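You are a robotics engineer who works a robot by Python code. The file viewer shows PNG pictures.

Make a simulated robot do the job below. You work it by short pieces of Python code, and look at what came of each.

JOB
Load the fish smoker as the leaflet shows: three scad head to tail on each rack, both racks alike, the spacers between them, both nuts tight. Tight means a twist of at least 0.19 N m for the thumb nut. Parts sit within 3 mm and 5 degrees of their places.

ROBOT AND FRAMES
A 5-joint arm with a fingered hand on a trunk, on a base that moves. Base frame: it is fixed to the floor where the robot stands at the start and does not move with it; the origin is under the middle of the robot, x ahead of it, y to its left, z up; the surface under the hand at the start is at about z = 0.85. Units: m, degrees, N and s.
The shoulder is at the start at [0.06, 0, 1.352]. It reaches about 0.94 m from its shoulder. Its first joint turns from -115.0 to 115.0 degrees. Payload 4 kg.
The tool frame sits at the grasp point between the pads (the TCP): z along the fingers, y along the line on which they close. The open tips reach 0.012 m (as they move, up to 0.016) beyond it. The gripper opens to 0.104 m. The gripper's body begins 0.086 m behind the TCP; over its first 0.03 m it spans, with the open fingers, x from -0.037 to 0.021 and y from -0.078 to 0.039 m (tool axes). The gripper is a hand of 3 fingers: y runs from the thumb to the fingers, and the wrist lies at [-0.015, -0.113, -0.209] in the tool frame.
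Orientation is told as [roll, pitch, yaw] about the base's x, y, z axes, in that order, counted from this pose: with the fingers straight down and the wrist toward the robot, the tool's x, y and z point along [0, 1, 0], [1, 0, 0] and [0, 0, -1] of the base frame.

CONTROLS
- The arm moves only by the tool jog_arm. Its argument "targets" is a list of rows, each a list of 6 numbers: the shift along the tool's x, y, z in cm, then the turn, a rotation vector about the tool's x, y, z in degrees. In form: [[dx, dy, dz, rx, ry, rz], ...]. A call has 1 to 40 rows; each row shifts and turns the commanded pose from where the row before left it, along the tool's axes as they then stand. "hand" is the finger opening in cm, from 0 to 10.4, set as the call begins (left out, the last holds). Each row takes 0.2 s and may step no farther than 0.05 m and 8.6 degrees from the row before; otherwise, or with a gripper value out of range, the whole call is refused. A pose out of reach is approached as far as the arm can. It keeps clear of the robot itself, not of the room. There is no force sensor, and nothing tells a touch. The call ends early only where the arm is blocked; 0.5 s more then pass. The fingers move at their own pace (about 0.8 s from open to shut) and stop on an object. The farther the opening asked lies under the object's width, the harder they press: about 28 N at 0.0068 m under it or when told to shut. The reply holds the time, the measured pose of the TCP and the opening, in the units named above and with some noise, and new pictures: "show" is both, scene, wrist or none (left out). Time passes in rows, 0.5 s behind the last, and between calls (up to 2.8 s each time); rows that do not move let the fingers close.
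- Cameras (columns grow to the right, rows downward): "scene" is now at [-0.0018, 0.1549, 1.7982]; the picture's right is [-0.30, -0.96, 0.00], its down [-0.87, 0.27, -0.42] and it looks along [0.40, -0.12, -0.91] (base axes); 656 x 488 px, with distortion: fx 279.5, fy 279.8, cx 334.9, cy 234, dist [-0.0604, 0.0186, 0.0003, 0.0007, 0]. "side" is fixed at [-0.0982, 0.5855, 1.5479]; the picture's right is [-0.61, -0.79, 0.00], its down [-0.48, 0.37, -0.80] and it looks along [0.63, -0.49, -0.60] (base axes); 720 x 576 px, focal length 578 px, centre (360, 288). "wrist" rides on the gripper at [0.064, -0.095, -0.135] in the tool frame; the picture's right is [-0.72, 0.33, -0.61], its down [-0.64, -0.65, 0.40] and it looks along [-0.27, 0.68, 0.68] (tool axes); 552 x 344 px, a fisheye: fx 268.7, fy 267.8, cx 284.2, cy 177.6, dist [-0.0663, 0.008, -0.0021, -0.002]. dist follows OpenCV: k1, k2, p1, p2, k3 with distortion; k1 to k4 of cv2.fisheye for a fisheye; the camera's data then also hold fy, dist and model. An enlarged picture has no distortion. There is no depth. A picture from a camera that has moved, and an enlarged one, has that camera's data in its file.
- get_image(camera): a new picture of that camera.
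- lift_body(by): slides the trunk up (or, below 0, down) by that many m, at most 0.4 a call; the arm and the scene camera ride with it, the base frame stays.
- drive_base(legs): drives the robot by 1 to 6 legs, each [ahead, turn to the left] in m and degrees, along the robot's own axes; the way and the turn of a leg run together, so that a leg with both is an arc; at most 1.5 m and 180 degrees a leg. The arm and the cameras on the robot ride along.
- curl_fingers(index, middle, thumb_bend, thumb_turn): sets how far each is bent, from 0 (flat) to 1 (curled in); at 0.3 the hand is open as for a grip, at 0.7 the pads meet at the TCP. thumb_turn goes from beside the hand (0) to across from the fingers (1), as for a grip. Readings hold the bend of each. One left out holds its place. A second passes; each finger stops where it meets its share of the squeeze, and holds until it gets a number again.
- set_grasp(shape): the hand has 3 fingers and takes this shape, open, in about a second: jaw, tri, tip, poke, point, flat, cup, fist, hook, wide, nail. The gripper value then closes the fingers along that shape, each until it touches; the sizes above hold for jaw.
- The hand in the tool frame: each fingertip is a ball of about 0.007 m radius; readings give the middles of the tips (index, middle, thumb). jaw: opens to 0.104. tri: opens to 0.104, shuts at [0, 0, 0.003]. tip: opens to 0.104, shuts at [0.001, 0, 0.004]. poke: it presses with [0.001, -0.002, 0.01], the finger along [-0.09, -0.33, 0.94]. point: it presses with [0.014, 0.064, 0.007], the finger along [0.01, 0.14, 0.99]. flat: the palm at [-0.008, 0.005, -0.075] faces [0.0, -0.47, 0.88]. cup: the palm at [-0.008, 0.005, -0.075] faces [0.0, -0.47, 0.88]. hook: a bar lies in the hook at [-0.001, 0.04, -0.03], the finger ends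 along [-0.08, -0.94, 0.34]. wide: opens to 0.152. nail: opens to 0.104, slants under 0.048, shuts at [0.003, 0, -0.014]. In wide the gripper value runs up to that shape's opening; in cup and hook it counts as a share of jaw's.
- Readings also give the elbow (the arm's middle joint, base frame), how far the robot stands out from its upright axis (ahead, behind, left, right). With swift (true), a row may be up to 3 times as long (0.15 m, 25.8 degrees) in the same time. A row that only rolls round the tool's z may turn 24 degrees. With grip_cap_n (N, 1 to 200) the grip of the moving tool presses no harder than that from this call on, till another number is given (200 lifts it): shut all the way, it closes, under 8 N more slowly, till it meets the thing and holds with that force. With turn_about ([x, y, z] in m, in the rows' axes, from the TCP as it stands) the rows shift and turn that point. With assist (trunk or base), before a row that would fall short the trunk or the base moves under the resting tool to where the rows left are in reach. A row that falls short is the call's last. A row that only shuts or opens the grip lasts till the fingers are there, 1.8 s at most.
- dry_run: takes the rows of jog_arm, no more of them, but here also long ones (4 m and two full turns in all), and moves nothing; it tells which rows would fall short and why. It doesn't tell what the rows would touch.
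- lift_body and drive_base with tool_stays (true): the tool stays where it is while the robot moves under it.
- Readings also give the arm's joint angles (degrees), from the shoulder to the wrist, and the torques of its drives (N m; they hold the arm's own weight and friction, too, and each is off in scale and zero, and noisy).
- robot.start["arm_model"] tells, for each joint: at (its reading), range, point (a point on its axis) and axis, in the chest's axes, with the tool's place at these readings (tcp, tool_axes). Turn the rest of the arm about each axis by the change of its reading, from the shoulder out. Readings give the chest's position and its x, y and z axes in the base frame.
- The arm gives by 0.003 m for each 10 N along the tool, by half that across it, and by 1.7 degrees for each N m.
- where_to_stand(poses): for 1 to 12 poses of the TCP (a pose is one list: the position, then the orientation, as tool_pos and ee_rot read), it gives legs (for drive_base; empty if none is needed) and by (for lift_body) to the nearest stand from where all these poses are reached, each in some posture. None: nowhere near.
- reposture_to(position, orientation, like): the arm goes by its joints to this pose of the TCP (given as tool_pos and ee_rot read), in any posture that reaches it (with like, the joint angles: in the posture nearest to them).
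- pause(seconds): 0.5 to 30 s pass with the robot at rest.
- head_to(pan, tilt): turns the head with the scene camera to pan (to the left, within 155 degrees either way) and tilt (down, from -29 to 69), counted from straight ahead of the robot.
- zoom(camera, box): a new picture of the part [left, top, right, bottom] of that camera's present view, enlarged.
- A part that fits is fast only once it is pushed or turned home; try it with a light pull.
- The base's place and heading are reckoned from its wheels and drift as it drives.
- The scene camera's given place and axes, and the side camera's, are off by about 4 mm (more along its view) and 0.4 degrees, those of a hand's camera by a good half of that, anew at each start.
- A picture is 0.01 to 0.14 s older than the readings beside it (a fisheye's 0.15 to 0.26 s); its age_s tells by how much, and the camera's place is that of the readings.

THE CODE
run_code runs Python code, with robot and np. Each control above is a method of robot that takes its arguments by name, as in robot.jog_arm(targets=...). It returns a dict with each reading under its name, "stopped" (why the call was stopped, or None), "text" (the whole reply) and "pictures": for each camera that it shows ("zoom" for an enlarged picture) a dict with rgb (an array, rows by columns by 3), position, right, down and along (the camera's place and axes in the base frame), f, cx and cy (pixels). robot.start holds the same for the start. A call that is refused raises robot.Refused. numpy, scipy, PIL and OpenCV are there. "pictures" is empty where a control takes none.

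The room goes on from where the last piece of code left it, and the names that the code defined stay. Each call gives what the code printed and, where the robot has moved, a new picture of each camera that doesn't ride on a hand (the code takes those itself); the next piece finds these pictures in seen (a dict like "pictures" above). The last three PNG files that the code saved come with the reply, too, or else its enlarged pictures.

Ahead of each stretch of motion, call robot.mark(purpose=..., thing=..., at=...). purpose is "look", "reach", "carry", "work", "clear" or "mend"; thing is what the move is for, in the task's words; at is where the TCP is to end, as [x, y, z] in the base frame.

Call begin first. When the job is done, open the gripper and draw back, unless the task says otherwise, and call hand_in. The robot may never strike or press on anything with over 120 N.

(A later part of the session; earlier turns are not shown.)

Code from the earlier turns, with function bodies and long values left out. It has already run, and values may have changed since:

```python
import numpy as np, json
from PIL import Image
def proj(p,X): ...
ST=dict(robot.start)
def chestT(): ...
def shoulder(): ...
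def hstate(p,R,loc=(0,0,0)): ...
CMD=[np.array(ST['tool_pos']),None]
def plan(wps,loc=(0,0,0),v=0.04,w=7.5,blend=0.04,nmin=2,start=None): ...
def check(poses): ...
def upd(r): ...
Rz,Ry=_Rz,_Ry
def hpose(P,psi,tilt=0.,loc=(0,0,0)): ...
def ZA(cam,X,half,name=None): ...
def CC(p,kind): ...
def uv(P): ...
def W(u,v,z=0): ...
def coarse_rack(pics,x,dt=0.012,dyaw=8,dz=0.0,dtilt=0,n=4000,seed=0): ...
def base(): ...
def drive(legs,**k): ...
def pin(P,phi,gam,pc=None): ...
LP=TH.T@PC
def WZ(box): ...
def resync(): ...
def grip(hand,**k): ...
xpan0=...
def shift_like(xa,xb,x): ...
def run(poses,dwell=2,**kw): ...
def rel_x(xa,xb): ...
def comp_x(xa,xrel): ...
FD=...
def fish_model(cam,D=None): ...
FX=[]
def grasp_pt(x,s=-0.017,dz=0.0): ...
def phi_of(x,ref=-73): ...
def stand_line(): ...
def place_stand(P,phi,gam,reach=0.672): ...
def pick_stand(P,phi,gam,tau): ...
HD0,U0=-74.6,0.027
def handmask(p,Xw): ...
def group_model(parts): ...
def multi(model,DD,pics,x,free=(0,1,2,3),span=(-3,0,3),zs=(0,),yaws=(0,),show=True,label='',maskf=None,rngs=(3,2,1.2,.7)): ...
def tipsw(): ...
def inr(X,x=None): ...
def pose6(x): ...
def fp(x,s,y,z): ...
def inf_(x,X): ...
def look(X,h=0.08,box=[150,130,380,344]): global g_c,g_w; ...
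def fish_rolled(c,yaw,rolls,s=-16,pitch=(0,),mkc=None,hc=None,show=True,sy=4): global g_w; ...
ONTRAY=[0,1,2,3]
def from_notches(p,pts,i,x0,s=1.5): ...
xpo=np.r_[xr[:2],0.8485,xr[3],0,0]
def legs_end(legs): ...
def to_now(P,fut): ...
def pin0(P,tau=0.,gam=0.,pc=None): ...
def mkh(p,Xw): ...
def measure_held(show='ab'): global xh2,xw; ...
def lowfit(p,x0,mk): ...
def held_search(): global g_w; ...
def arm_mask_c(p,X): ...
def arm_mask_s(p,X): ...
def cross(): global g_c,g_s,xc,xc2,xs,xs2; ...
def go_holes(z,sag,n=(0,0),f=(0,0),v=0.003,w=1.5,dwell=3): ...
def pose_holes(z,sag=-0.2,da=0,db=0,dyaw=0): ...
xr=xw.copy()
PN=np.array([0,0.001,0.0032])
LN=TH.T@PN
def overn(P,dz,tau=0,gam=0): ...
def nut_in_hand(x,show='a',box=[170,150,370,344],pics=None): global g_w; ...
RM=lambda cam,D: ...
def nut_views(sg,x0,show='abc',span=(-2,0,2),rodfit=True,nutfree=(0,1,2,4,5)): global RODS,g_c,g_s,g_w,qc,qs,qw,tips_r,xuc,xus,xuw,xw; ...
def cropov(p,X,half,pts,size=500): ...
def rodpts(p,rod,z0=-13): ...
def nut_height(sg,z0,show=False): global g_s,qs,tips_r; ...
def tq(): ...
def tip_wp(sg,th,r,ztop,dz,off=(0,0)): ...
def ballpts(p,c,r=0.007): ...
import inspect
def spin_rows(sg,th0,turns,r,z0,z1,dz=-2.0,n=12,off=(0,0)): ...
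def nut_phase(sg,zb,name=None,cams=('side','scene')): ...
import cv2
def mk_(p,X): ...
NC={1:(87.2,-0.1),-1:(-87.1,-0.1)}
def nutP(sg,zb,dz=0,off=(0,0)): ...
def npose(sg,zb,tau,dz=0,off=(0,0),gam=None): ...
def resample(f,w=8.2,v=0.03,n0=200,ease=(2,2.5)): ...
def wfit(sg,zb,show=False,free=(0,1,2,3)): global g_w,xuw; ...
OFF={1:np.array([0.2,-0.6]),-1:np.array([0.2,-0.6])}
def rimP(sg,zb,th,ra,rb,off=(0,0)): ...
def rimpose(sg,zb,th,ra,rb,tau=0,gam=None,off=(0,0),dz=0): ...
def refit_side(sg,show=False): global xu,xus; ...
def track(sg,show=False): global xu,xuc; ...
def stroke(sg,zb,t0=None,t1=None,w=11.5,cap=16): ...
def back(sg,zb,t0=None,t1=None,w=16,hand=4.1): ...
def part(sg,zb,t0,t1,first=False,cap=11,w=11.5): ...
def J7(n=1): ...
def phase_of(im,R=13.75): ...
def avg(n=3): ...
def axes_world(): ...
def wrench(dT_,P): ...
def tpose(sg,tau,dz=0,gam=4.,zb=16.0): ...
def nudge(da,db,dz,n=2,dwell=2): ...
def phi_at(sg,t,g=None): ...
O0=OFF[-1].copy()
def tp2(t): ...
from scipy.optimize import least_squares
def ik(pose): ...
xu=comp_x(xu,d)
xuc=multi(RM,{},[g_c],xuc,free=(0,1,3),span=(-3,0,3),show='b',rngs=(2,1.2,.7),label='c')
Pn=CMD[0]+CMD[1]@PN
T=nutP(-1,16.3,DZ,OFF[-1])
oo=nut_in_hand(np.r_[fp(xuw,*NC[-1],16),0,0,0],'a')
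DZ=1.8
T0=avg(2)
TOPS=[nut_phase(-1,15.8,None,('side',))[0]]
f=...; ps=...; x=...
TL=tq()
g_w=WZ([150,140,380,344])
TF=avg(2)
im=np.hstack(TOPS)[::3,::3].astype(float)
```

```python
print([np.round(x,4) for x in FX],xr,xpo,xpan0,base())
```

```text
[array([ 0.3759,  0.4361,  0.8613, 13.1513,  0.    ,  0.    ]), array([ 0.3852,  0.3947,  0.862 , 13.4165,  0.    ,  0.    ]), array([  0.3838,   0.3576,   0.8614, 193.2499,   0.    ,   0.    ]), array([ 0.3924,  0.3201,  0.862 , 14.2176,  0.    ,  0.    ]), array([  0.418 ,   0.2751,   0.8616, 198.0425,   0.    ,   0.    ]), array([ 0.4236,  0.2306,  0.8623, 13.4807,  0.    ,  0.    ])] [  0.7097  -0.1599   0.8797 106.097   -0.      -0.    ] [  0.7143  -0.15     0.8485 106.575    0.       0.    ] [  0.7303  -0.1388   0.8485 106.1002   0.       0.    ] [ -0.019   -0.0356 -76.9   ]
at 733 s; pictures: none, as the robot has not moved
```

```python
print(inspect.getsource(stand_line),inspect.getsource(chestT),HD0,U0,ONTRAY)
import contextlib
@contextlib.contextmanager
def as_if(u,v,hd,z=None):
    keep={k:ST[k] for k in('robot x, y, heading','chest position','chest axes')};P=W(u,v,keep['chest position'][2] if z is None else z)
    ST['robot x, y, heading']=[P[0],P[1],hd];ST['chest position']=list(P);ST['chest axes']=Rz(hd).T.tolist()
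    try: yield
    finally: ST.update(keep)
xpo_ref=np.r_[0.7097,-0.160,0.8485,106.1,0,0]
track(-1);xU=np.r_[xu[:2]+[0.002,0.002],0.9265,xu[3]-0.2,0,0]
def laneU(a,da=0,dz=0,x=None):
    x=xU if x is None else x;return np.r_[fp(x,a+da,0,14+dz),x[3]-90+(180 if a==0 else 0),0,0]
for u0 in (0.02,-0.015):
  with as_if(u0,0.3,-76.2):
    for i,a,s in ((2,0,-17),(1,-50,-17),(0,50,-20)):
        xl=laneU(a,15,9);P=grasp_pt(xl,s/1000)
        try: d,tau=place_stand(P,phi_of(xl),6,0.676)
        except Exception as e: print('no',e);continue
        xf=shift_like(xpan0,xpo_ref,FX[i]);Pg=grasp_pt(xf,s/1000);d2,rr=pick_stand(Pg,phi_of(xf),6,tau)
        print(u0,a,'place v %.3f tau %.1f'%(0.3-d,tau),'pick v %.3f reach %.3f'%(0.3-d2,rr),'fish uv',uv(xf),phi_of(xf),phi_of(xl))
```

```text
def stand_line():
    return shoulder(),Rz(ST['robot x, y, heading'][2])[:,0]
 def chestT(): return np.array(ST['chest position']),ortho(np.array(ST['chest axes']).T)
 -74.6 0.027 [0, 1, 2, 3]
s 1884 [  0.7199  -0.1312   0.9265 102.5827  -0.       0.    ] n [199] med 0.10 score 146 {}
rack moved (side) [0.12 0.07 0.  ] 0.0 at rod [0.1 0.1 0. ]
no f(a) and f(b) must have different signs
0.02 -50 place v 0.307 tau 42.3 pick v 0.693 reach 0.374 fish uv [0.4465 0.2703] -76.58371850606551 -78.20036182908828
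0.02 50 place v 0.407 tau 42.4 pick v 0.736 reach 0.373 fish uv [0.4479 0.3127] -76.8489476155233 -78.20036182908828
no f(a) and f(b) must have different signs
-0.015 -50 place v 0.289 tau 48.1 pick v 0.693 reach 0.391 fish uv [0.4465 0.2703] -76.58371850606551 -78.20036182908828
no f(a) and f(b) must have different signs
at 733 s; pictures: 1696_zoom.png
```

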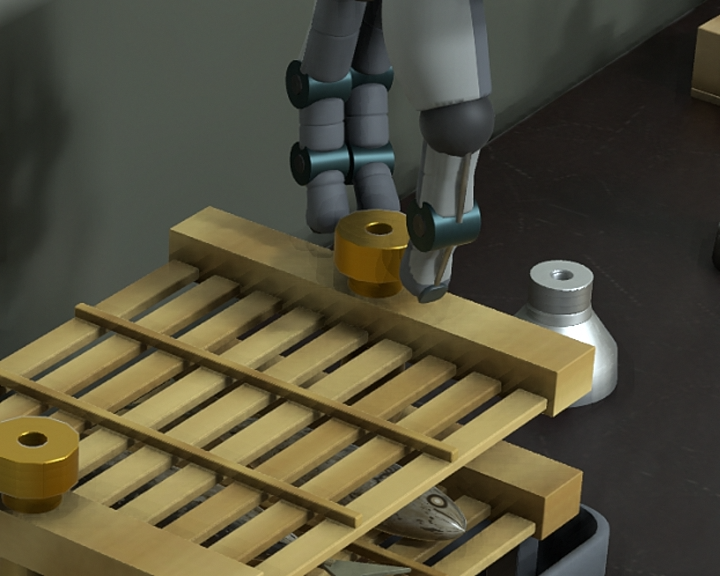

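```python
def scan(P,phi,gam,u0,vs,z=None):
    for v in vs:
        with as_if(u0,v,-76.2,z):
            try:
                wp,tau,inf=pin(P,phi,gam);print('  v %.2f tau %.1f reach %.3f tilt %.0f'%(v,tau,inf['reach'],wp[2]),end=';')
            except Exception as e: print('  v %.2f none'%v,end=';')
    print()
for u0 in (0.02,):
  for a,s in ((0,-17),(0,-8),(-50,-17),(50,-20)):
    xl=laneU(a,15,9);P=grasp_pt(xl,s/1000)
    for gam in (6,0):
        print(u0,a,s,gam,uv(P));scan(P,phi_of(xl),gam,u0,np.arange(0.26,0.44,0.03))
```

```text
0.02 0 -17 6 [ 0.6609 -0.3087]
  v 0.26 tau 61.6 reach 0.604 tilt 64;  v 0.29 tau 55.0 reach 0.632 tilt 59;  v 0.32 tau 50.4 reach 0.661 tilt 55;  v 0.35 tau 46.7 reach 0.689 tilt 53;  v 0.38 tau 43.7 reach 0.716 tilt 50;  v 0.41 tau 41.1 reach 0.743 tilt 49;
0.02 0 -17 0 [ 0.6609 -0.3087]
  v 0.26 tau 71.4 reach 0.595 tilt 75;  v 0.29 tau 63.6 reach 0.617 tilt 69;  v 0.32 tau 58.2 reach 0.642 tilt 65;  v 0.35 tau 54.0 reach 0.668 tilt 62;  v 0.38 tau 50.6 reach 0.694 tilt 60;  v 0.41 tau 47.7 reach 0.721 tilt 57;
0.02 0 -8 6 [ 0.6519 -0.3083]
  v 0.26 tau 59.7 reach 0.599 tilt 62;  v 0.29 tau 53.7 reach 0.628 tilt 58;  v 0.32 tau 49.3 reach 0.656 tilt 54;  v 0.35 tau 45.8 reach 0.684 tilt 52;  v 0.38 tau 42.9 reach 0.711 tilt 50;  v 0.41 tau 40.4 reach 0.739 tilt 48;
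0.02 0 -8 0 [ 0.6519 -0.3083]
  v 0.26 tau 69.0 reach 0.588 tilt 73;  v 0.29 tau 62.0 reach 0.612 tilt 68;  v 0.32 tau 56.9 reach 0.637 tilt 64;  v 0.35 tau 52.9 reach 0.663 tilt 61;  v 0.38 tau 49.6 reach 0.689 tilt 59;  v 0.41 tau 46.8 reach 0.716 tilt 57;
0.02 -50 -17 6 [ 0.6245 -0.357 ]
  v 0.26 tau 47.2 reach 0.632 tilt 53;  v 0.29 tau 44.0 reach 0.660 tilt 51;  v 0.32 tau 41.2 reach 0.688 tilt 49;  v 0.35 tau 38.9 reach 0.715 tilt 47;  v 0.38 tau 36.8 reach 0.743 tilt 46;  v 0.41 tau 35.0 reach 0.770 tilt 44;
0.02 -50 -17 0 [ 0.6245 -0.357 ]
  v 0.26 tau 54.6 reach 0.612 tilt 62;  v 0.29 tau 50.9 reach 0.639 tilt 60;  v 0.32 tau 47.7 reach 0.665 tilt 58;  v 0.35 tau 45.1 reach 0.692 tilt 56;  v 0.38 tau 42.7 reach 0.719 tilt 54;  v 0.41 tau 40.6 reach 0.746 tilt 53;
0.02 50 -20 6 [ 0.6263 -0.257 ]
  v 0.26 tau 69.9 reach 0.538 tilt 70;  v 0.29 tau 59.3 reach 0.566 tilt 62;  v 0.32 tau 53.2 reach 0.595 tilt 57;  v 0.35 tau 48.7 reach 0.624 tilt 54;  v 0.38 tau 45.2 reach 0.652 tilt 51;  v 0.41 tau 42.3 reach 0.680 tilt 49;
0.02 50 -20 0 [ 0.6263 -0.257 ]
  v 0.26 tau 83.6 reach 0.541 tilt 85;  v 0.29 tau 68.6 reach 0.555 tilt 73;  v 0.32 tau 61.5 reach 0.579 tilt 68;  v 0.35 tau 56.3 reach 0.605 tilt 64;  v 0.38 tau 52.3 reach 0.631 tilt 61;  v 0.41 tau 48.9 reach 0.657 tilt 58;
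at 733 s; pictures: none, as the robot has not moved
```

```python
HD=-76.2
def legs_to(u,v,hd,split=0.3):
    def f(y):
        x,yy,h=legs_end([[y[0]*split,y[1]],[y[0]*(1-split),y[2]]]);q=uv(np.array([x,yy]));return [(q[0]-u)*100,(q[1]-v)*100,h-hd]
    y=least_squares(f,[base()[1]-v,0,0]).x;return [[float(y[0]*split),float(y[1])],[float(y[0]*(1-split)),float(y[2])]]
xf=shift_like(xpan0,xpo_ref,FX[2]);Pg=grasp_pt(xf,-0.017);TAU=47.0
with as_if(0.02,0.6,HD):
    d2,rr=pick_stand(Pg,phi_of(xf),6,TAU);vp=0.6-d2
print('pick v',vp,rr,uv(Pg),phi_of(xf))
legs=legs_to(0.02,vp,HD,0.25);print(legs);fut=legs_end(legs)
Ph=to_now(Pg+[0,0,0.055],fut);wpH,tau,inf=pin(Ph,phi_of(xf)+ST['robot x, y, heading'][2]-fut[2],8);print(uv(Ph),tau,inf)
P0,psi,tilt,_=hstate(*CMD,LP)
wps=[(P0+[0,0,0.04],psi,tilt),(W(0.50,-0.44,1.0),(psi+wpH[1])/2,(tilt+wpH[2])/2),wpH]
ps=plan(wps,LP,v=0.045,w=8,blend=0.04);check(ps)
for p in ps: print(np.round(uv(p[0]),3),np.round(p[0][2],3),end=' | ')
```

```text
pick v 0.6574462987811742 0.38745885725132473 [0.4528 0.2344] -76.75026241182132
[[-0.1735782927718159, -4.168920555395017], [-0.5207348783154477, 4.868920556635657]]
[ 0.4086 -0.4639] 43.96078317617341 {'az': np.float64(-30.39205250891398), 'roll': np.float64(-65.18717813230876), 'lat': np.float64(1.3566484038823791e-15), 'reach': np.float64(0.38640243792144835)}
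n 12 reach 0.386..0.633 roll [ -9. -65.] az [-13. -30.]
[ 0.638 -0.411] 0.979 | [ 0.622 -0.414] 1.0 | [ 0.593 -0.421] 1.002 | [ 0.564 -0.427] 1.003 | [ 0.535 -0.433] 1.003 | [ 0.508 -0.439] 0.999 | [ 0.485 -0.444] 0.988 | [ 0.465 -0.449] 0.972 | [ 0.445 -0.454] 0.955 | [ 0.426 -0.459] 0.937 | [ 0.413 -0.463] 0.925 | [ 0.406 -0.464] 0.919 |
at 733 s; pictures: none, as the robot has not moved
```

```python
robot.mark(purpose='reach',thing='scad for the middle of the upper rack',at=[float(v) for v in Pg])
r=run(ps,dwell=0)
r=robot.set_grasp(shape='tip');upd(r)
g_c=CC(ZA('scene',fp(xu,0,0,16),0.15),'scene');xuc=multi(RM,{},[g_c],xuc+np.r_[.0007,.001,0,.2,0,0],free=(0,1,3),span=(-2,0,2),show='a',rngs=(2,1.2,.7),label='c')
r=drive(legs);r=robot.pause(seconds=0.5);upd(r);resync()
w=WZ([100,80,420,344]);Image.fromarray(w['rgb']).resize((1000,1000*w['rgb'].shape[0]//w['rgb'].shape[1]),Image.BICUBIC).save('b.png');c=CC(ZA('scene',Pg,0.15,'c.png'),'scene')
```

```text
t 735.7 stopped None pos [ 0.5094 -0.3502  0.9168] err mm [-0.1 -2.5 -2.1] deg [-0.37  0.28  0.1 ] q [-46.1  30.6 124.8 -24.6  64.7] chest [-0.0091, -0.0378, 1.105]
c 2043 [  0.7033  -0.1517   0.9257 101.631    0.       0.    ] n [223] med 0.15 score 151 {}
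t 741.9 stopped None base u,v,heading [  0.0216   0.6446 -76.2   ] shoulder [0.0192 0.5863] tool [0.3782, 0.3215, 0.9172] err [-0.4 -3.2 -3.6]
resync [-0.5 -4.5 -3.6] [-0.25 -0.08 -0.06]
at 743 s; pictures: scene, side, a.png, b.png, c.png
```

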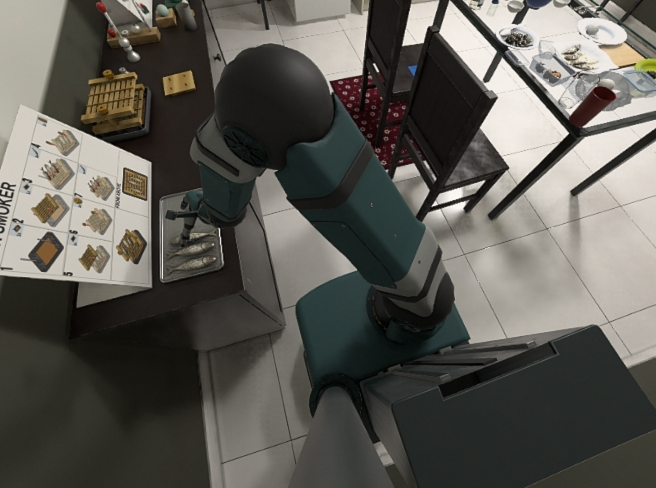

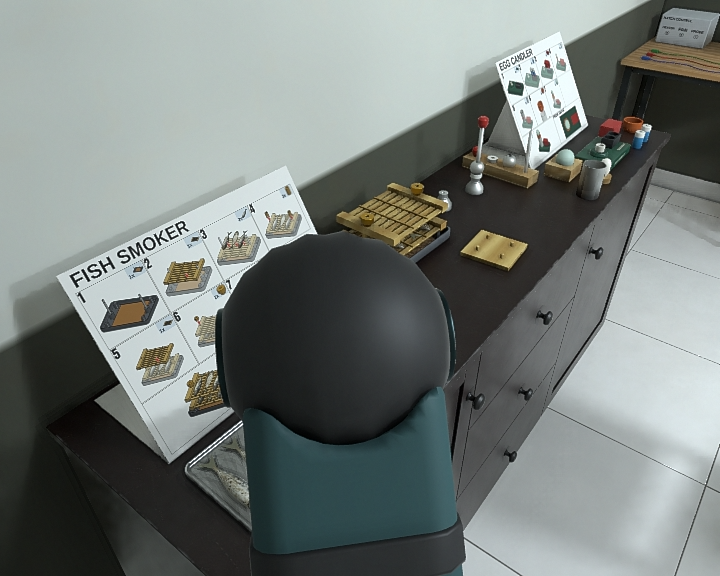

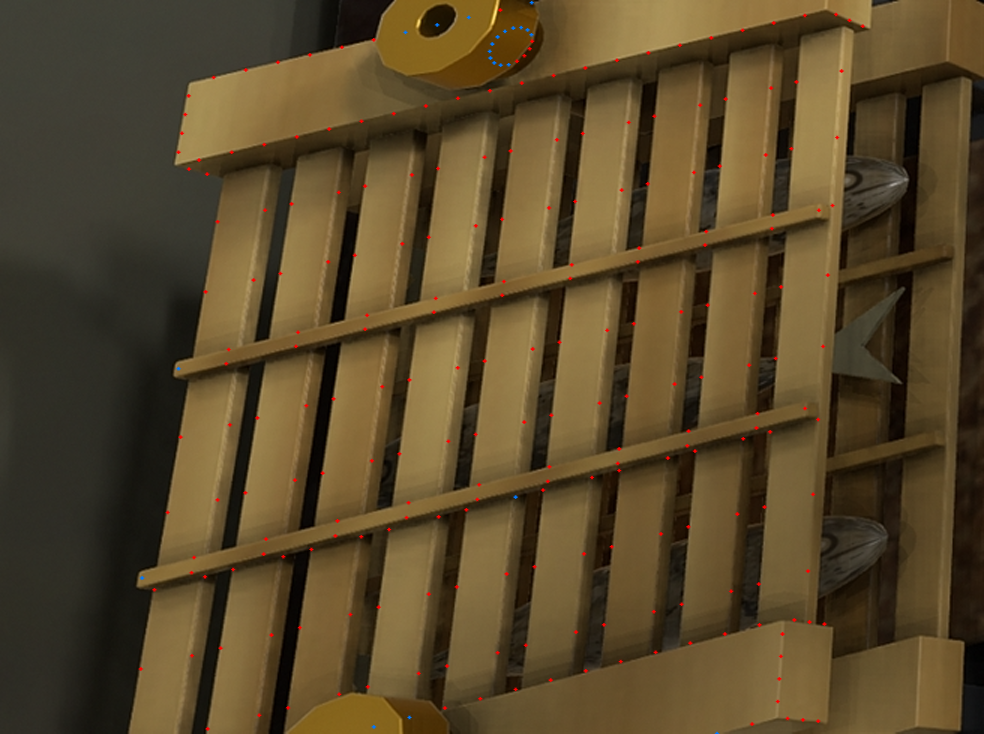

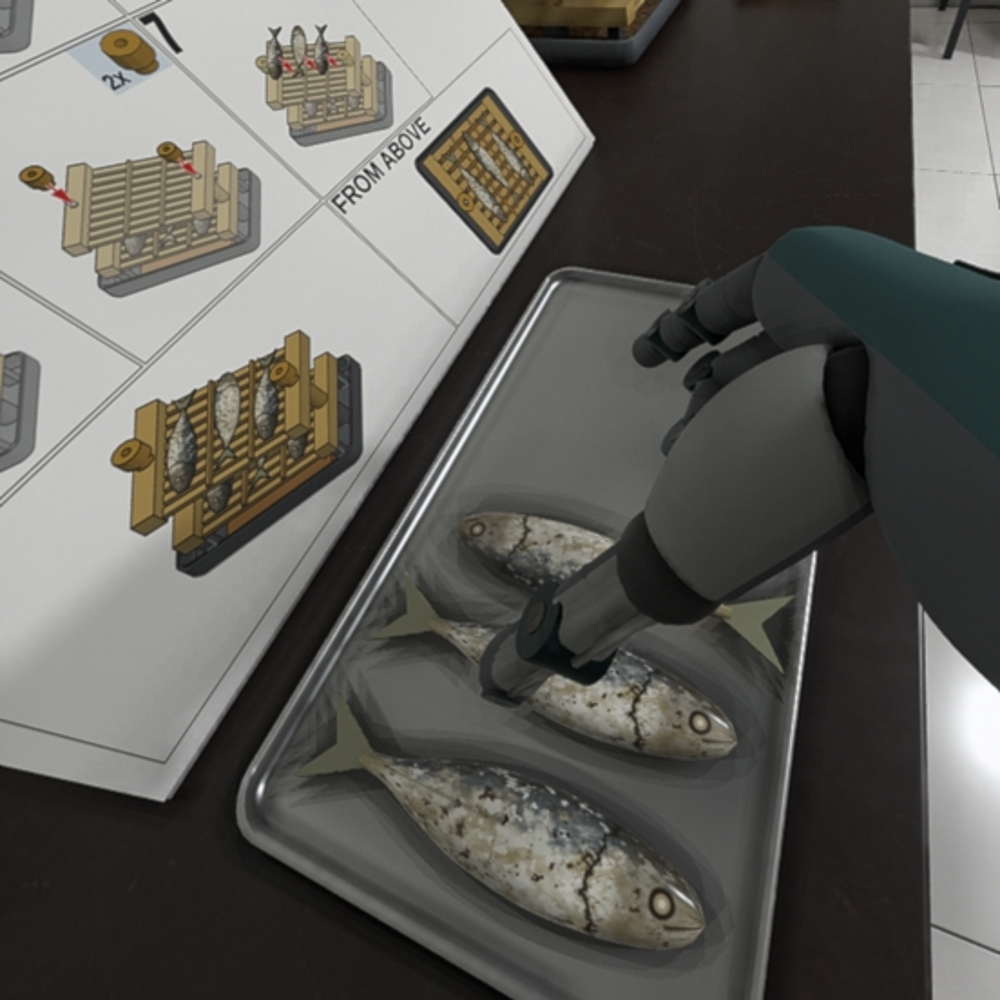

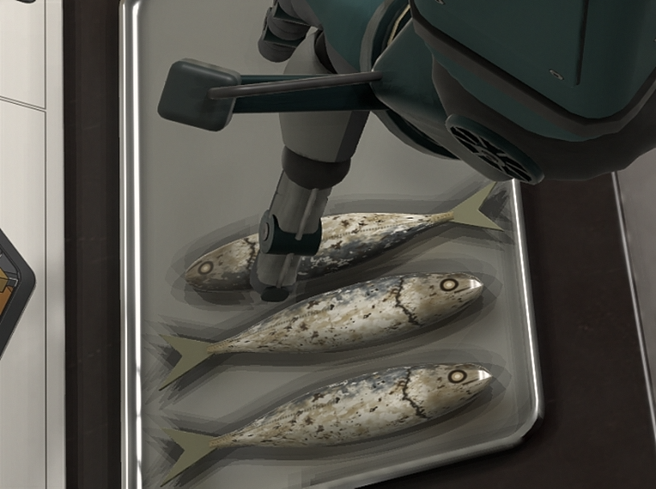

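```python
ONTRAY=[0,1,2];sc=1000/w['rgb'].shape[1]
x0=from_notches(w,{0:(337,742),1:(408,612),2:(762,625)},2,xf,s=sc);print(x0,xf)
FF={}
for j in (0,1,2):
    g0=comp_x(x0,rel_x(FX[2],FX[j]));g0[2]=0.861
    FF[j]=multi(fish_model,FD,[w],g0,free=(0,1,3),span=(-2,0,2),yaws=(-2,0,2),maskf=handmask,show='abc'[j] if j==2 else False,label='fish%d'%j)
gm=group_model([(fish_model,rel_x(FF[2],FF[j])) for j in (0,1,2)])
xg=multi(gm,{},[w],FF[2],free=(0,1,2,3),span=(-1,0,1),maskf=handmask,show='a',label='group w')
xc=multi(gm,{},[c],FF[2],free=(0,1,3),span=(-4,0,4),show='b',label='group c')
print([np.round(1000*rel_x(FF[2],FF[j])[:2],1) for j in (0,1)],uv(FF[2]))
```

```text
notch res [-0.1  0.1  0.3 -0.1 -0.2  0.   0.3]
[  0.3727   0.3346   0.8616 191.4761   0.       0.    ] [  0.3632   0.3364   0.8614 193.2497   0.       0.    ]
fish0 491 [ 0.3675  0.4131  0.861  11.7905  0.      0.    ] n [105] med 0.30 score 48 {}
fish1 469 [ 0.3764  0.3719  0.861  11.8851  0.      0.    ] n [101] med 0.25 score 47 {}
fish2 338 [   0.3733    0.3342    0.861  -168.2611    0.        0.    ] n [64] med 0.23 score 31 {}
group w 1289 [   0.3733    0.3342    0.8611 -168.2584    0.        0.    ] n [270] med 0.27 score 125 {}
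group c 1555 [   0.375     0.3353    0.861  -168.4773    0.        0.    ] n [317] med 0.26 score 155 {}
[array([-10.4, -78.4]), array([-10.7, -36.3])] [0.4451 0.2301]
at 743 s; pictures: c.png, a.png, b.png
```

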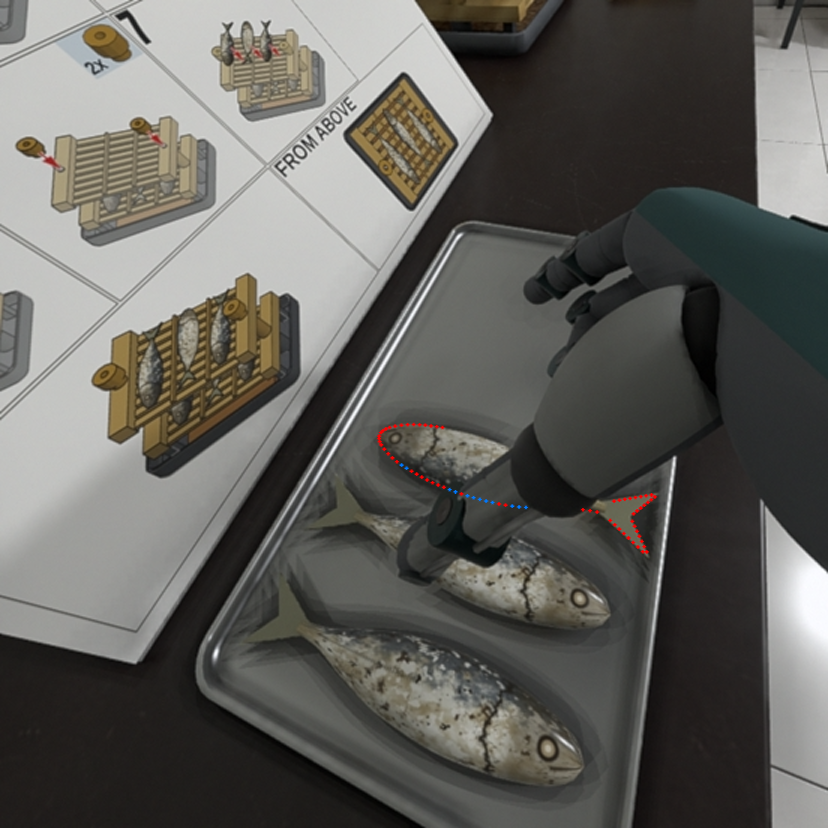

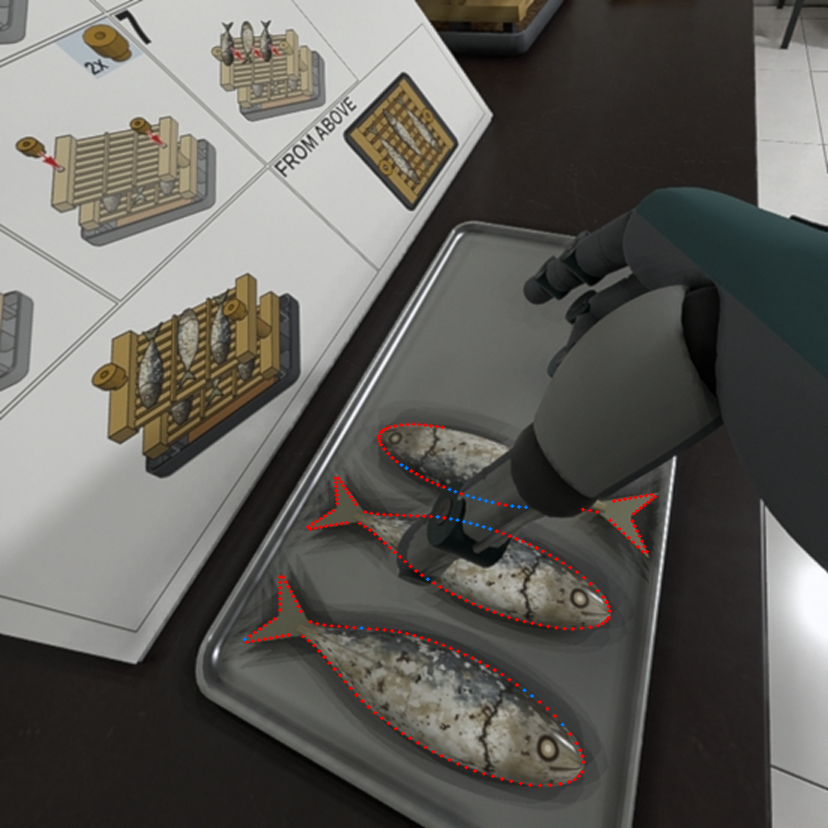

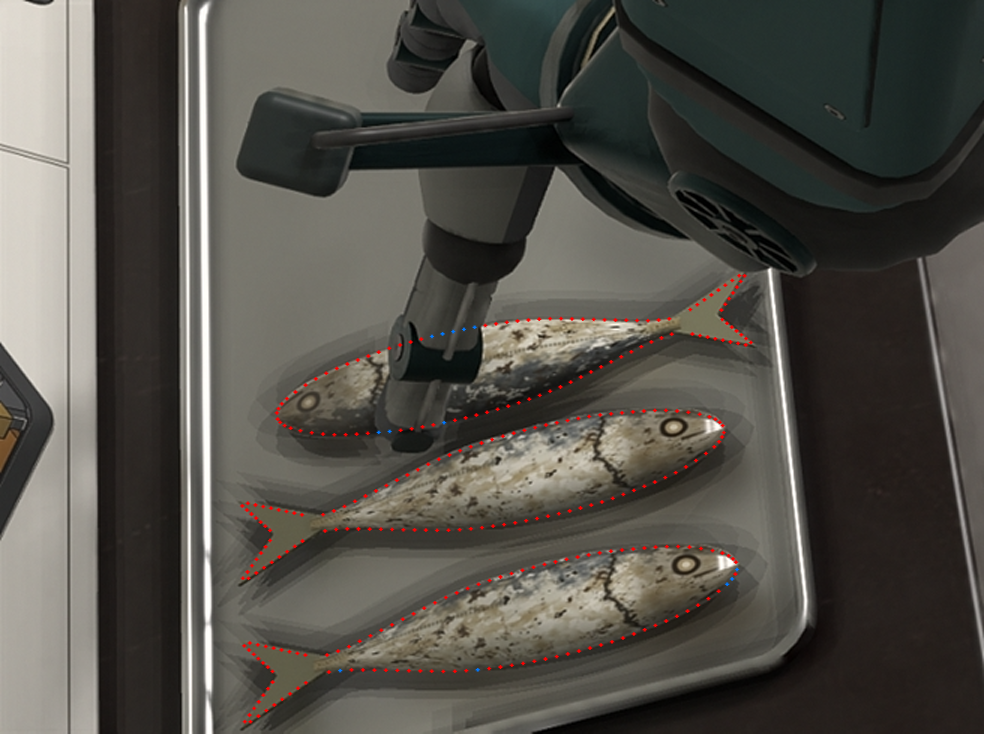

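```python
xf=xg.copy();xf[3]%=360;xf[2]=0.861
def find_upper(guess,show='a',half=0.13,dt=0.04):
    g=CC(ZA('scene',fp(guess,0,0,8),half),'scene')
    x1=coarse_rack([g],guess,dt=dt,dyaw=4)
    return multi(RM,{},[g],x1,free=(0,1,3),span=(-2,0,2),show=show,rngs=(2.5,1.5,1,.7),label='upper c')
gU=shift_like(shift_like(xpan0,xpo_ref,FX[2]),xc,xuc);print(gU)
xUc=find_upper(gU);print(xUc,uv(xUc))
for g in (11,6,-1): print(g,pin(grasp_pt(xf,-0.017),phi_of(xf),g)[1:])
print(np.round(inr(np.r_[shoulder()[:2],0],xUc)))
```

```text
[   0.7002   -0.1628    0.9253 -260.0961    0.        0.    ]
upper c 2508 [   0.7042   -0.1642    0.9253 -258.703     0.       -0.    ] n [266] med 0.15 score 171 {}
[   0.7042   -0.1642    0.9253 -258.703     0.       -0.    ] [ 0.6407 -0.3352]
11 (46.58539532981488, {'az': np.float64(-28.212478818234253), 'roll': np.float64(-70.42136886160637), 'lat': np.float64(9.611647262776413e-15), 'reach': np.float64(0.3965483462244218)})
6 (55.50378258100242, {'az': np.float64(-28.20237059832438), 'roll': np.float64(-72.68819416491856), 'lat': np.float64(8.494028666575111e-16), 'reach': np.float64(0.382547595715046)})
-1 (65.30833156723183, {'az': np.float64(-28.1956570541804), 'roll': np.float64(-73.72056050835558), 'lat': np.float64(1.640328259750308e-14), 'reach': np.float64(0.38171434720363995)})
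[ 884.  673. -925.]
at 745 s; pictures: a.png
```

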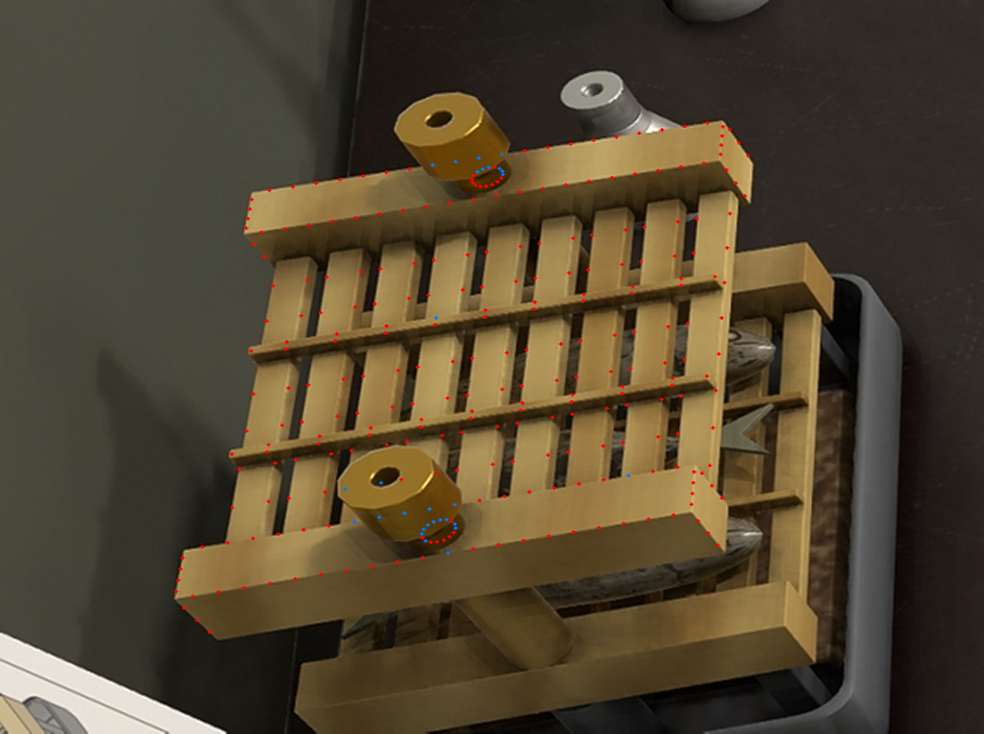

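```python
d2,rr=pick_stand(grasp_pt(xf,-0.017),phi_of(xf),6,TAU);print(d2,rr)
rel0=[rel_x(xg,FF[j]) for j in (0,1,2)]
r=drive([[float(d2),0.]]);resync()
r=run(plan([pin(fp(xf,-17,6,34),phi_of(xf)-4,11)[0]],loc=LP,v=0.02),dwell=2,hand=1.75,grip_cap_n=5)
w=WZ([100,80,420,344])
xg=multi(gm,{},[w],xf,free=(0,1,2,3),span=(-4,-2,0,2,4),maskf=mkh,show='a',label='group w');print(1000*(xg-xf)[:3],ST['fingertips'])
for g in (11,6,-1): print(g,pin(grasp_pt(xg,-0.017),phi_of(xg),g)[1])
```

```text
-0.040177310602775206 0.41635539184602377
t 748.7 stopped None base u,v,heading [  0.02     0.6874 -76.1   ] shoulder [0.0189 0.6255] tool [0.3692, 0.3583, 0.9174] err [ 0.5 -1.6  1.2]
resync [-0.1 -1.2  1.1] [ 0.01 -0.01  0.03]
t 750.5 stopped None pos [0.3883 0.3298 0.8977] err mm [-0.3 -1.2  0.4] deg [-0.08 -0.13 -0.06] q [-44.7  37.2 119.1 -27.   72. ] chest [-0.1526, 0.6691, 1.1054]
group w 1269 [  0.3725   0.3357   0.8608 191.8435   0.       0.    ] n [254] med 0.24 score 127 {}
[-0.7747  1.5113 -0.1597] [[0.0011, 0.0134, 0.004], [-0.0084, -0.002, -0.0481], [-0.0002, -0.021, 0.0026]]
11 39.477473061259666
6 46.64398662921611
-1 54.99533860073958
at 750 s; pictures: scene, side, a.png
```

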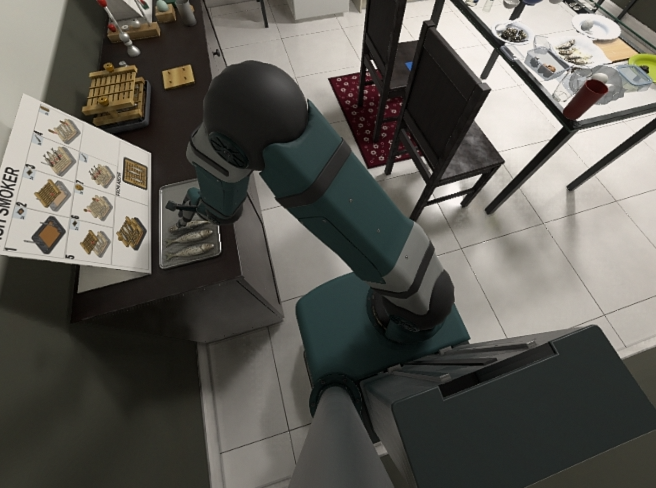

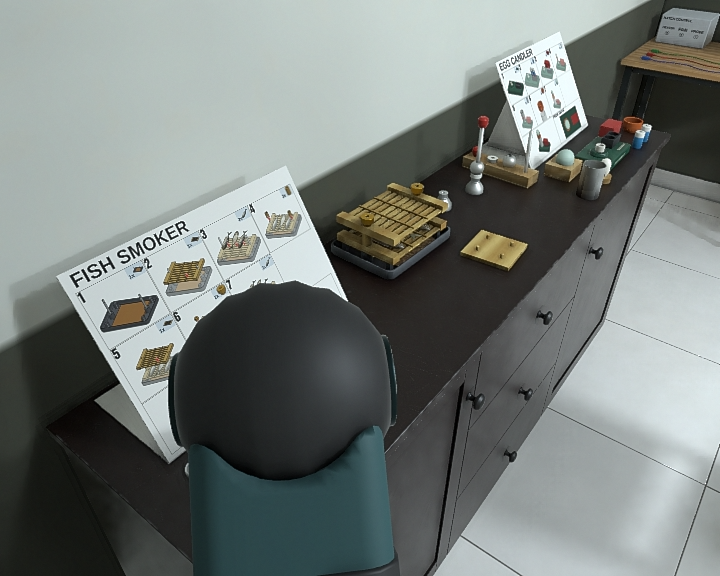

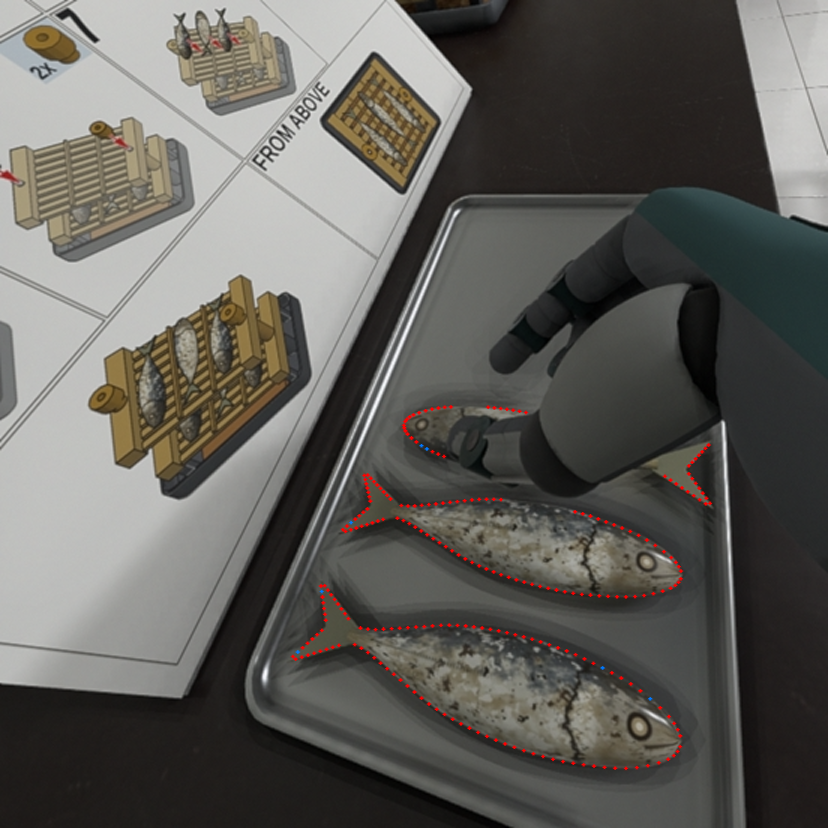

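```python
xf=xg.copy();xf[2]=0.861
ph=phi_of(xf);sgf=1 if abs((xf[3]-15+180)%360-180)<90 else -1;print(sgf)
ff=lambda y,z,g,dp=0,s=-17:pin(fp(xf,s,sgf*y,z),ph+dp,g)[0]
r=run(plan([ff(-6,19,11,-4)],loc=LP,v=0.02,nmin=2),dwell=2);print(ST['fingertips'],ST['width']);print(inf_(xf,tipsw()))
look(xf[:3])
```

```text
-1
t 751.6 stopped None pos [0.3875 0.3326 0.8817] err mm [-0.3  0.1 -0.6] deg [ 0.04 -0.27 -0.1 ] q [-44.9  39.3 119.  -29.   72.1] chest [-0.1526, 0.669, 1.1054]
[[-0.0007, 0.0149, 0.0034], [-0.0092, -0.0035, -0.0467], [0.0005, -0.017, 0.0029]] 0.0168
[[-15.4  20.5  15.7]
 [ 26.6   4.6  45.8]
 [-18.  -10.5  23. ]]
at 752 s; pictures: scene, side, a.png, b.png
```

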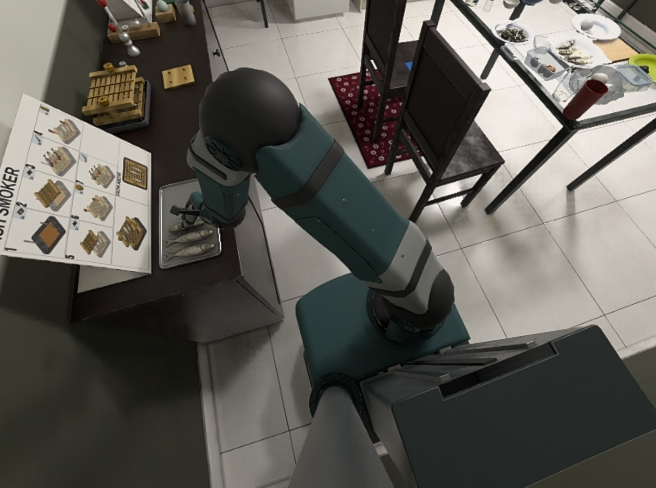

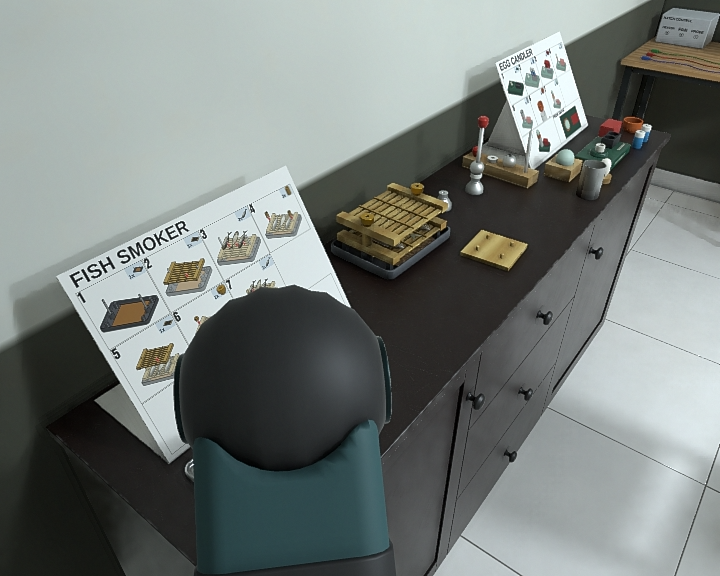

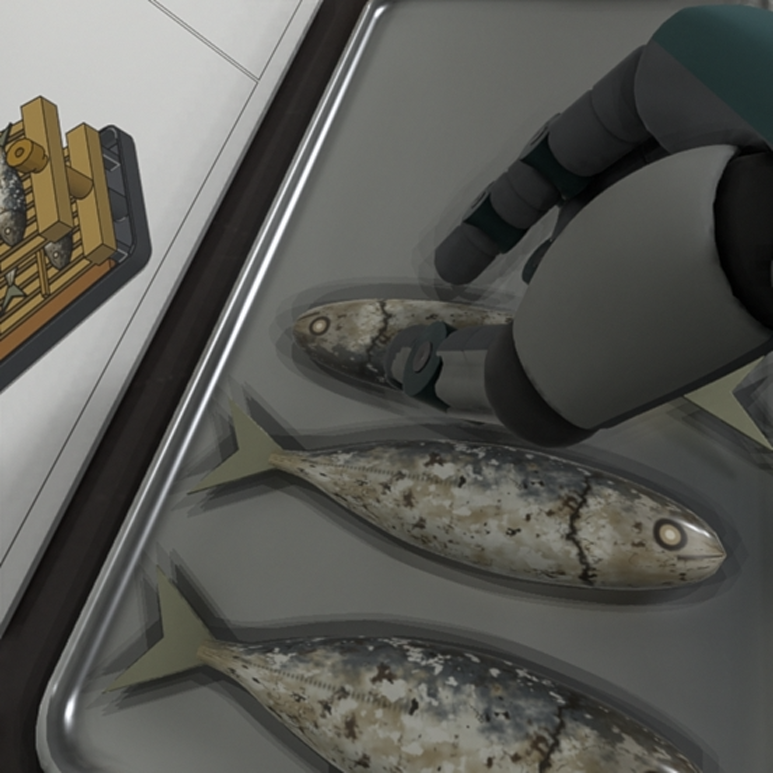

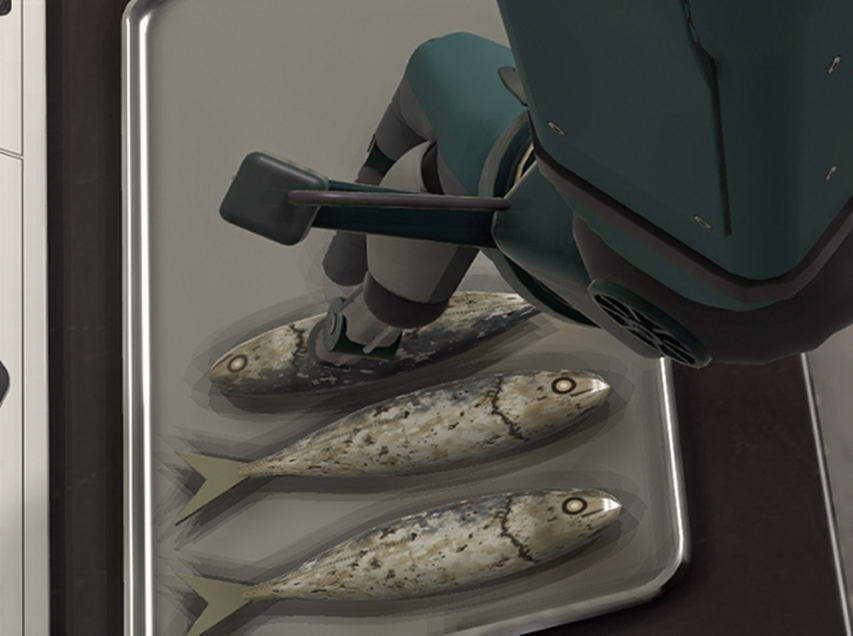

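```python
robot.mark(purpose='work',thing='scad (roll it onto its edge between the fingertips)',at=[float(v) for v in grasp_pt(xf)])
ps=plan([ff(-7,5,11,-4),ff(0.5,0.6,-1)],loc=LP,v=0.004,blend=0.002,w=4);check(ps)
r=run(ps,dwell=2);print(ST['fingertips'],ST['width'],tq());print(inf_(xf,tipsw()))
look(xf[:3])
cpt=tipsw()[[0,2]].mean(0)+[0,0,0.004]
xk=fish_rolled(cpt,xf[3],(70,50,30,-30,-50,-70),s=-17,show='c')
```

```text
n 9 reach 0.403..0.421 roll [-72. -66.] az [-32. -31.]
t 754.3 stopped None pos [0.3854 0.3389 0.8641] err mm [-0.8 -0.2  0.5] deg [-0.    0.02  0.06] q [-45.3  46.8 122.  -52.3  66.5] chest [-0.1529, 0.6691, 1.1054]
[[-0.0008, 0.0164, 0.0044], [-0.0088, -0.0021, -0.0549], [0.0009, -0.0187, 0.0028]] 0.0191 [ -0.28 -15.52  -3.59  -0.53  -0.21]
[[-17.3  15.9  -0.3]
 [ 35.9  -3.1  26.7]
 [-16.9 -19.2   1.4]]
33 [  0.376    0.3401   0.8654 187.1381  46.9885  -3.776 ]
33 [  0.37     0.3383   0.8641 189.0779  26.4138   3.4688]
32 [  0.3698   0.3383   0.8639 189.0285  30.6634   3.7968]
 [  0.376    0.3401   0.8654 187.14    47.0031  -3.7913] n [43] med 0.08 score 34
axis yaw -174.3 pitch(tail up) 3.4 roll 47.1 tips [[-15.2, 17.9, -3.8], [-11.0, -17.0, -2.3]]
at 754 s; pictures: scene, side, a.png, b.png, c.png
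```

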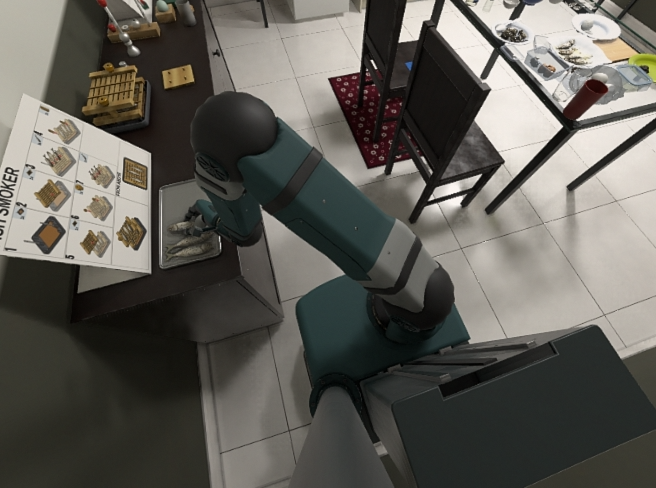

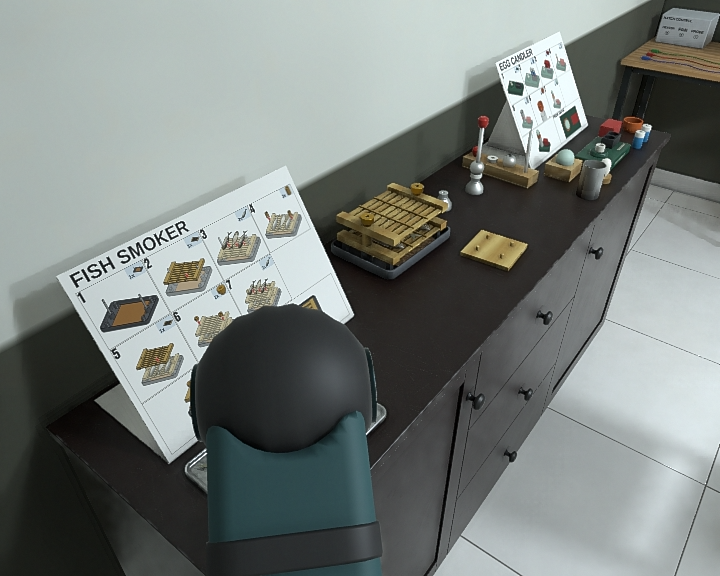

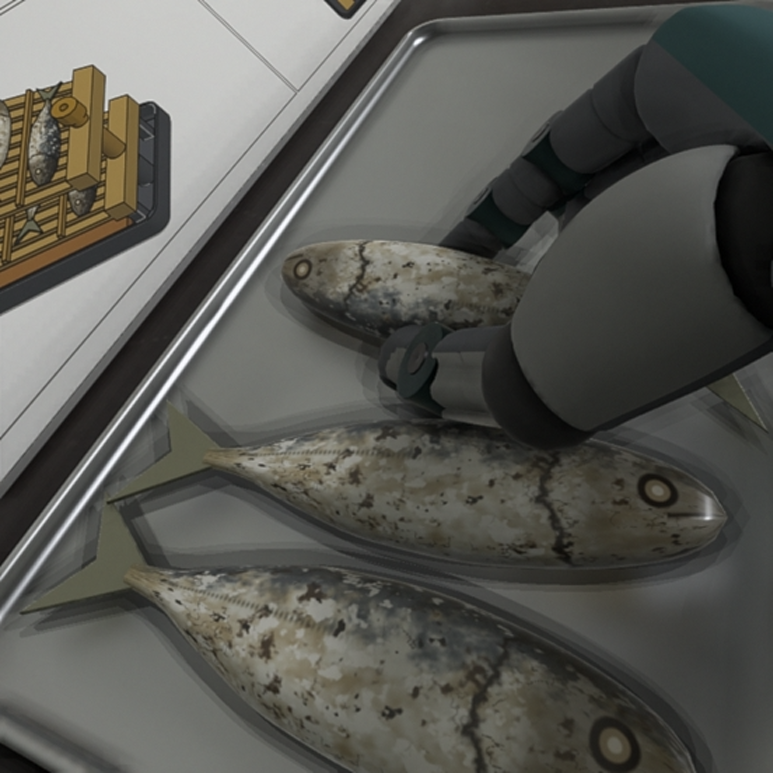

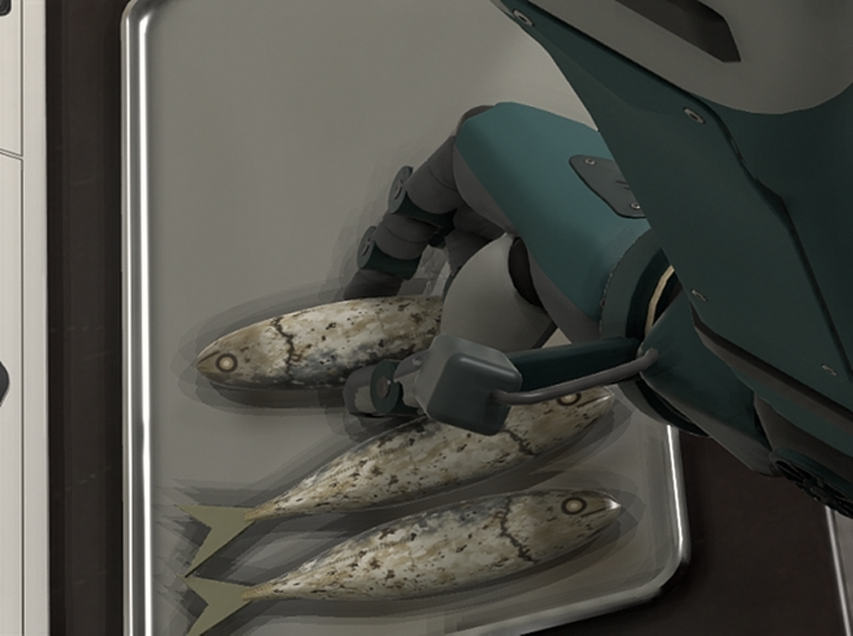

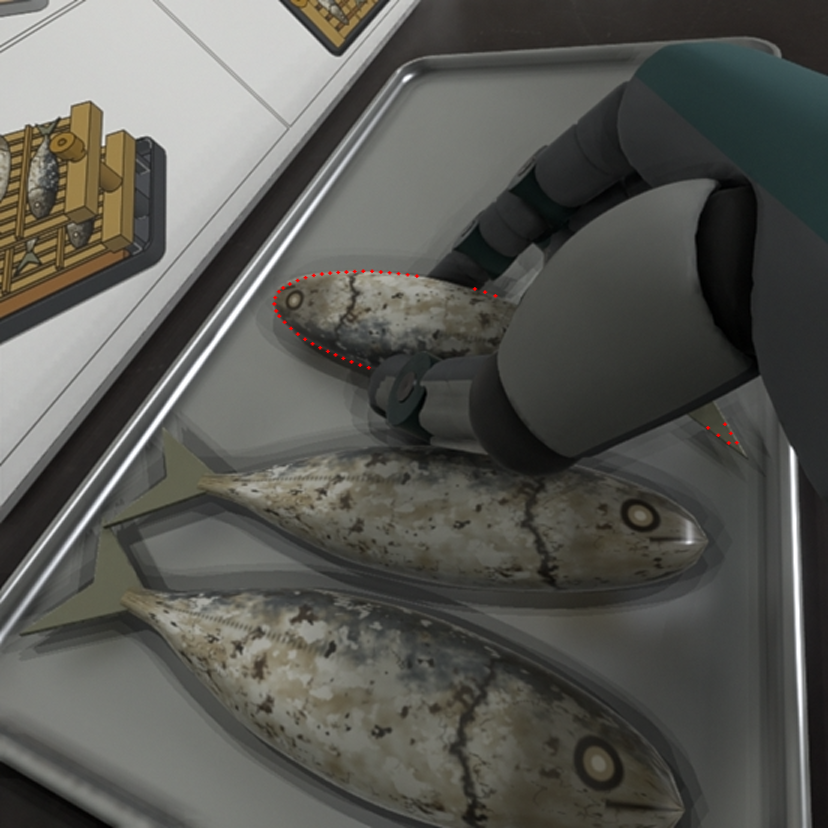

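```python
# shift the scene picture onto the wrist frame by the undisturbed fish 1
f1w=multi(fish_model,FD,[g_w],np.r_[comp_x(xf,rel0[0])[:2],0.861,comp_x(xf,rel0[0])[3:]],free=(0,1,3),span=(-2,0,2),maskf=mkh,show=False,label='f1 w')
f1c=multi(fish_model,FD,[g_c],f1w,free=(0,1,3),span=(-2,0,2),show=False,label='f1 c')
hc=dict(g_c);hc['position']=g_c['position']+(f1w-f1c)[:3]
def polymask(pic,polys,s):
    M=np.ones(pic['rgb'].shape[:2],np.uint8)
    for P in polys: cv2.fillPoly(M,[np.round(np.array(P)/s).astype(np.int32)],0)
    def mk(p,X):
        u=np.round(proj(p,X)).astype(int);ok=(u[:,0]>=0)&(u[:,1]>=0)&(u[:,0]<M.shape[1])&(u[:,1]<M.shape[0]);u=np.clip(u,0,[M.shape[1]-1,M.shape[0]-1]);return ok&(M[u[:,1],u[:,0]]>0)
    return mk
mkc_=polymask(g_c,[[(435,280),(853,0),(853,470),(415,440),(340,420),(340,365),(415,345)]],1.3)
xk=fish_rolled(cpt,xf[3],(60,45,30,15),s=-17,mkc=mkc_,hc=hc,show='ab')
```

```text
f1 w 522 [ 0.3666  0.4135  0.861  11.8208  0.      0.    ] n [94] med 0.13 score 65 {}
f1 c 503 [ 0.3696  0.4142  0.861  11.4427  0.      0.    ] n [102] med 0.20 score 56 {}
50 [  0.3731   0.338    0.8663 188.3807   6.0463  -0.8653]
49 [  0.373    0.3378   0.866  188.5199   7.6324  -0.5964]
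48 [  0.3731   0.3381   0.8655 187.7788  11.9332  -0.3824]
 [  0.3728   0.3379   0.866  188.6244   6.3526  -0.3297] n [38, 44] med 0.16 score 52
axis yaw -171.4 pitch(tail up) 0.3 roll 6.4 tips [[-17.5, 17.0, -5.1], [-15.2, -18.1, -3.5]]
at 754 s; pictures: a.png, b.png
```

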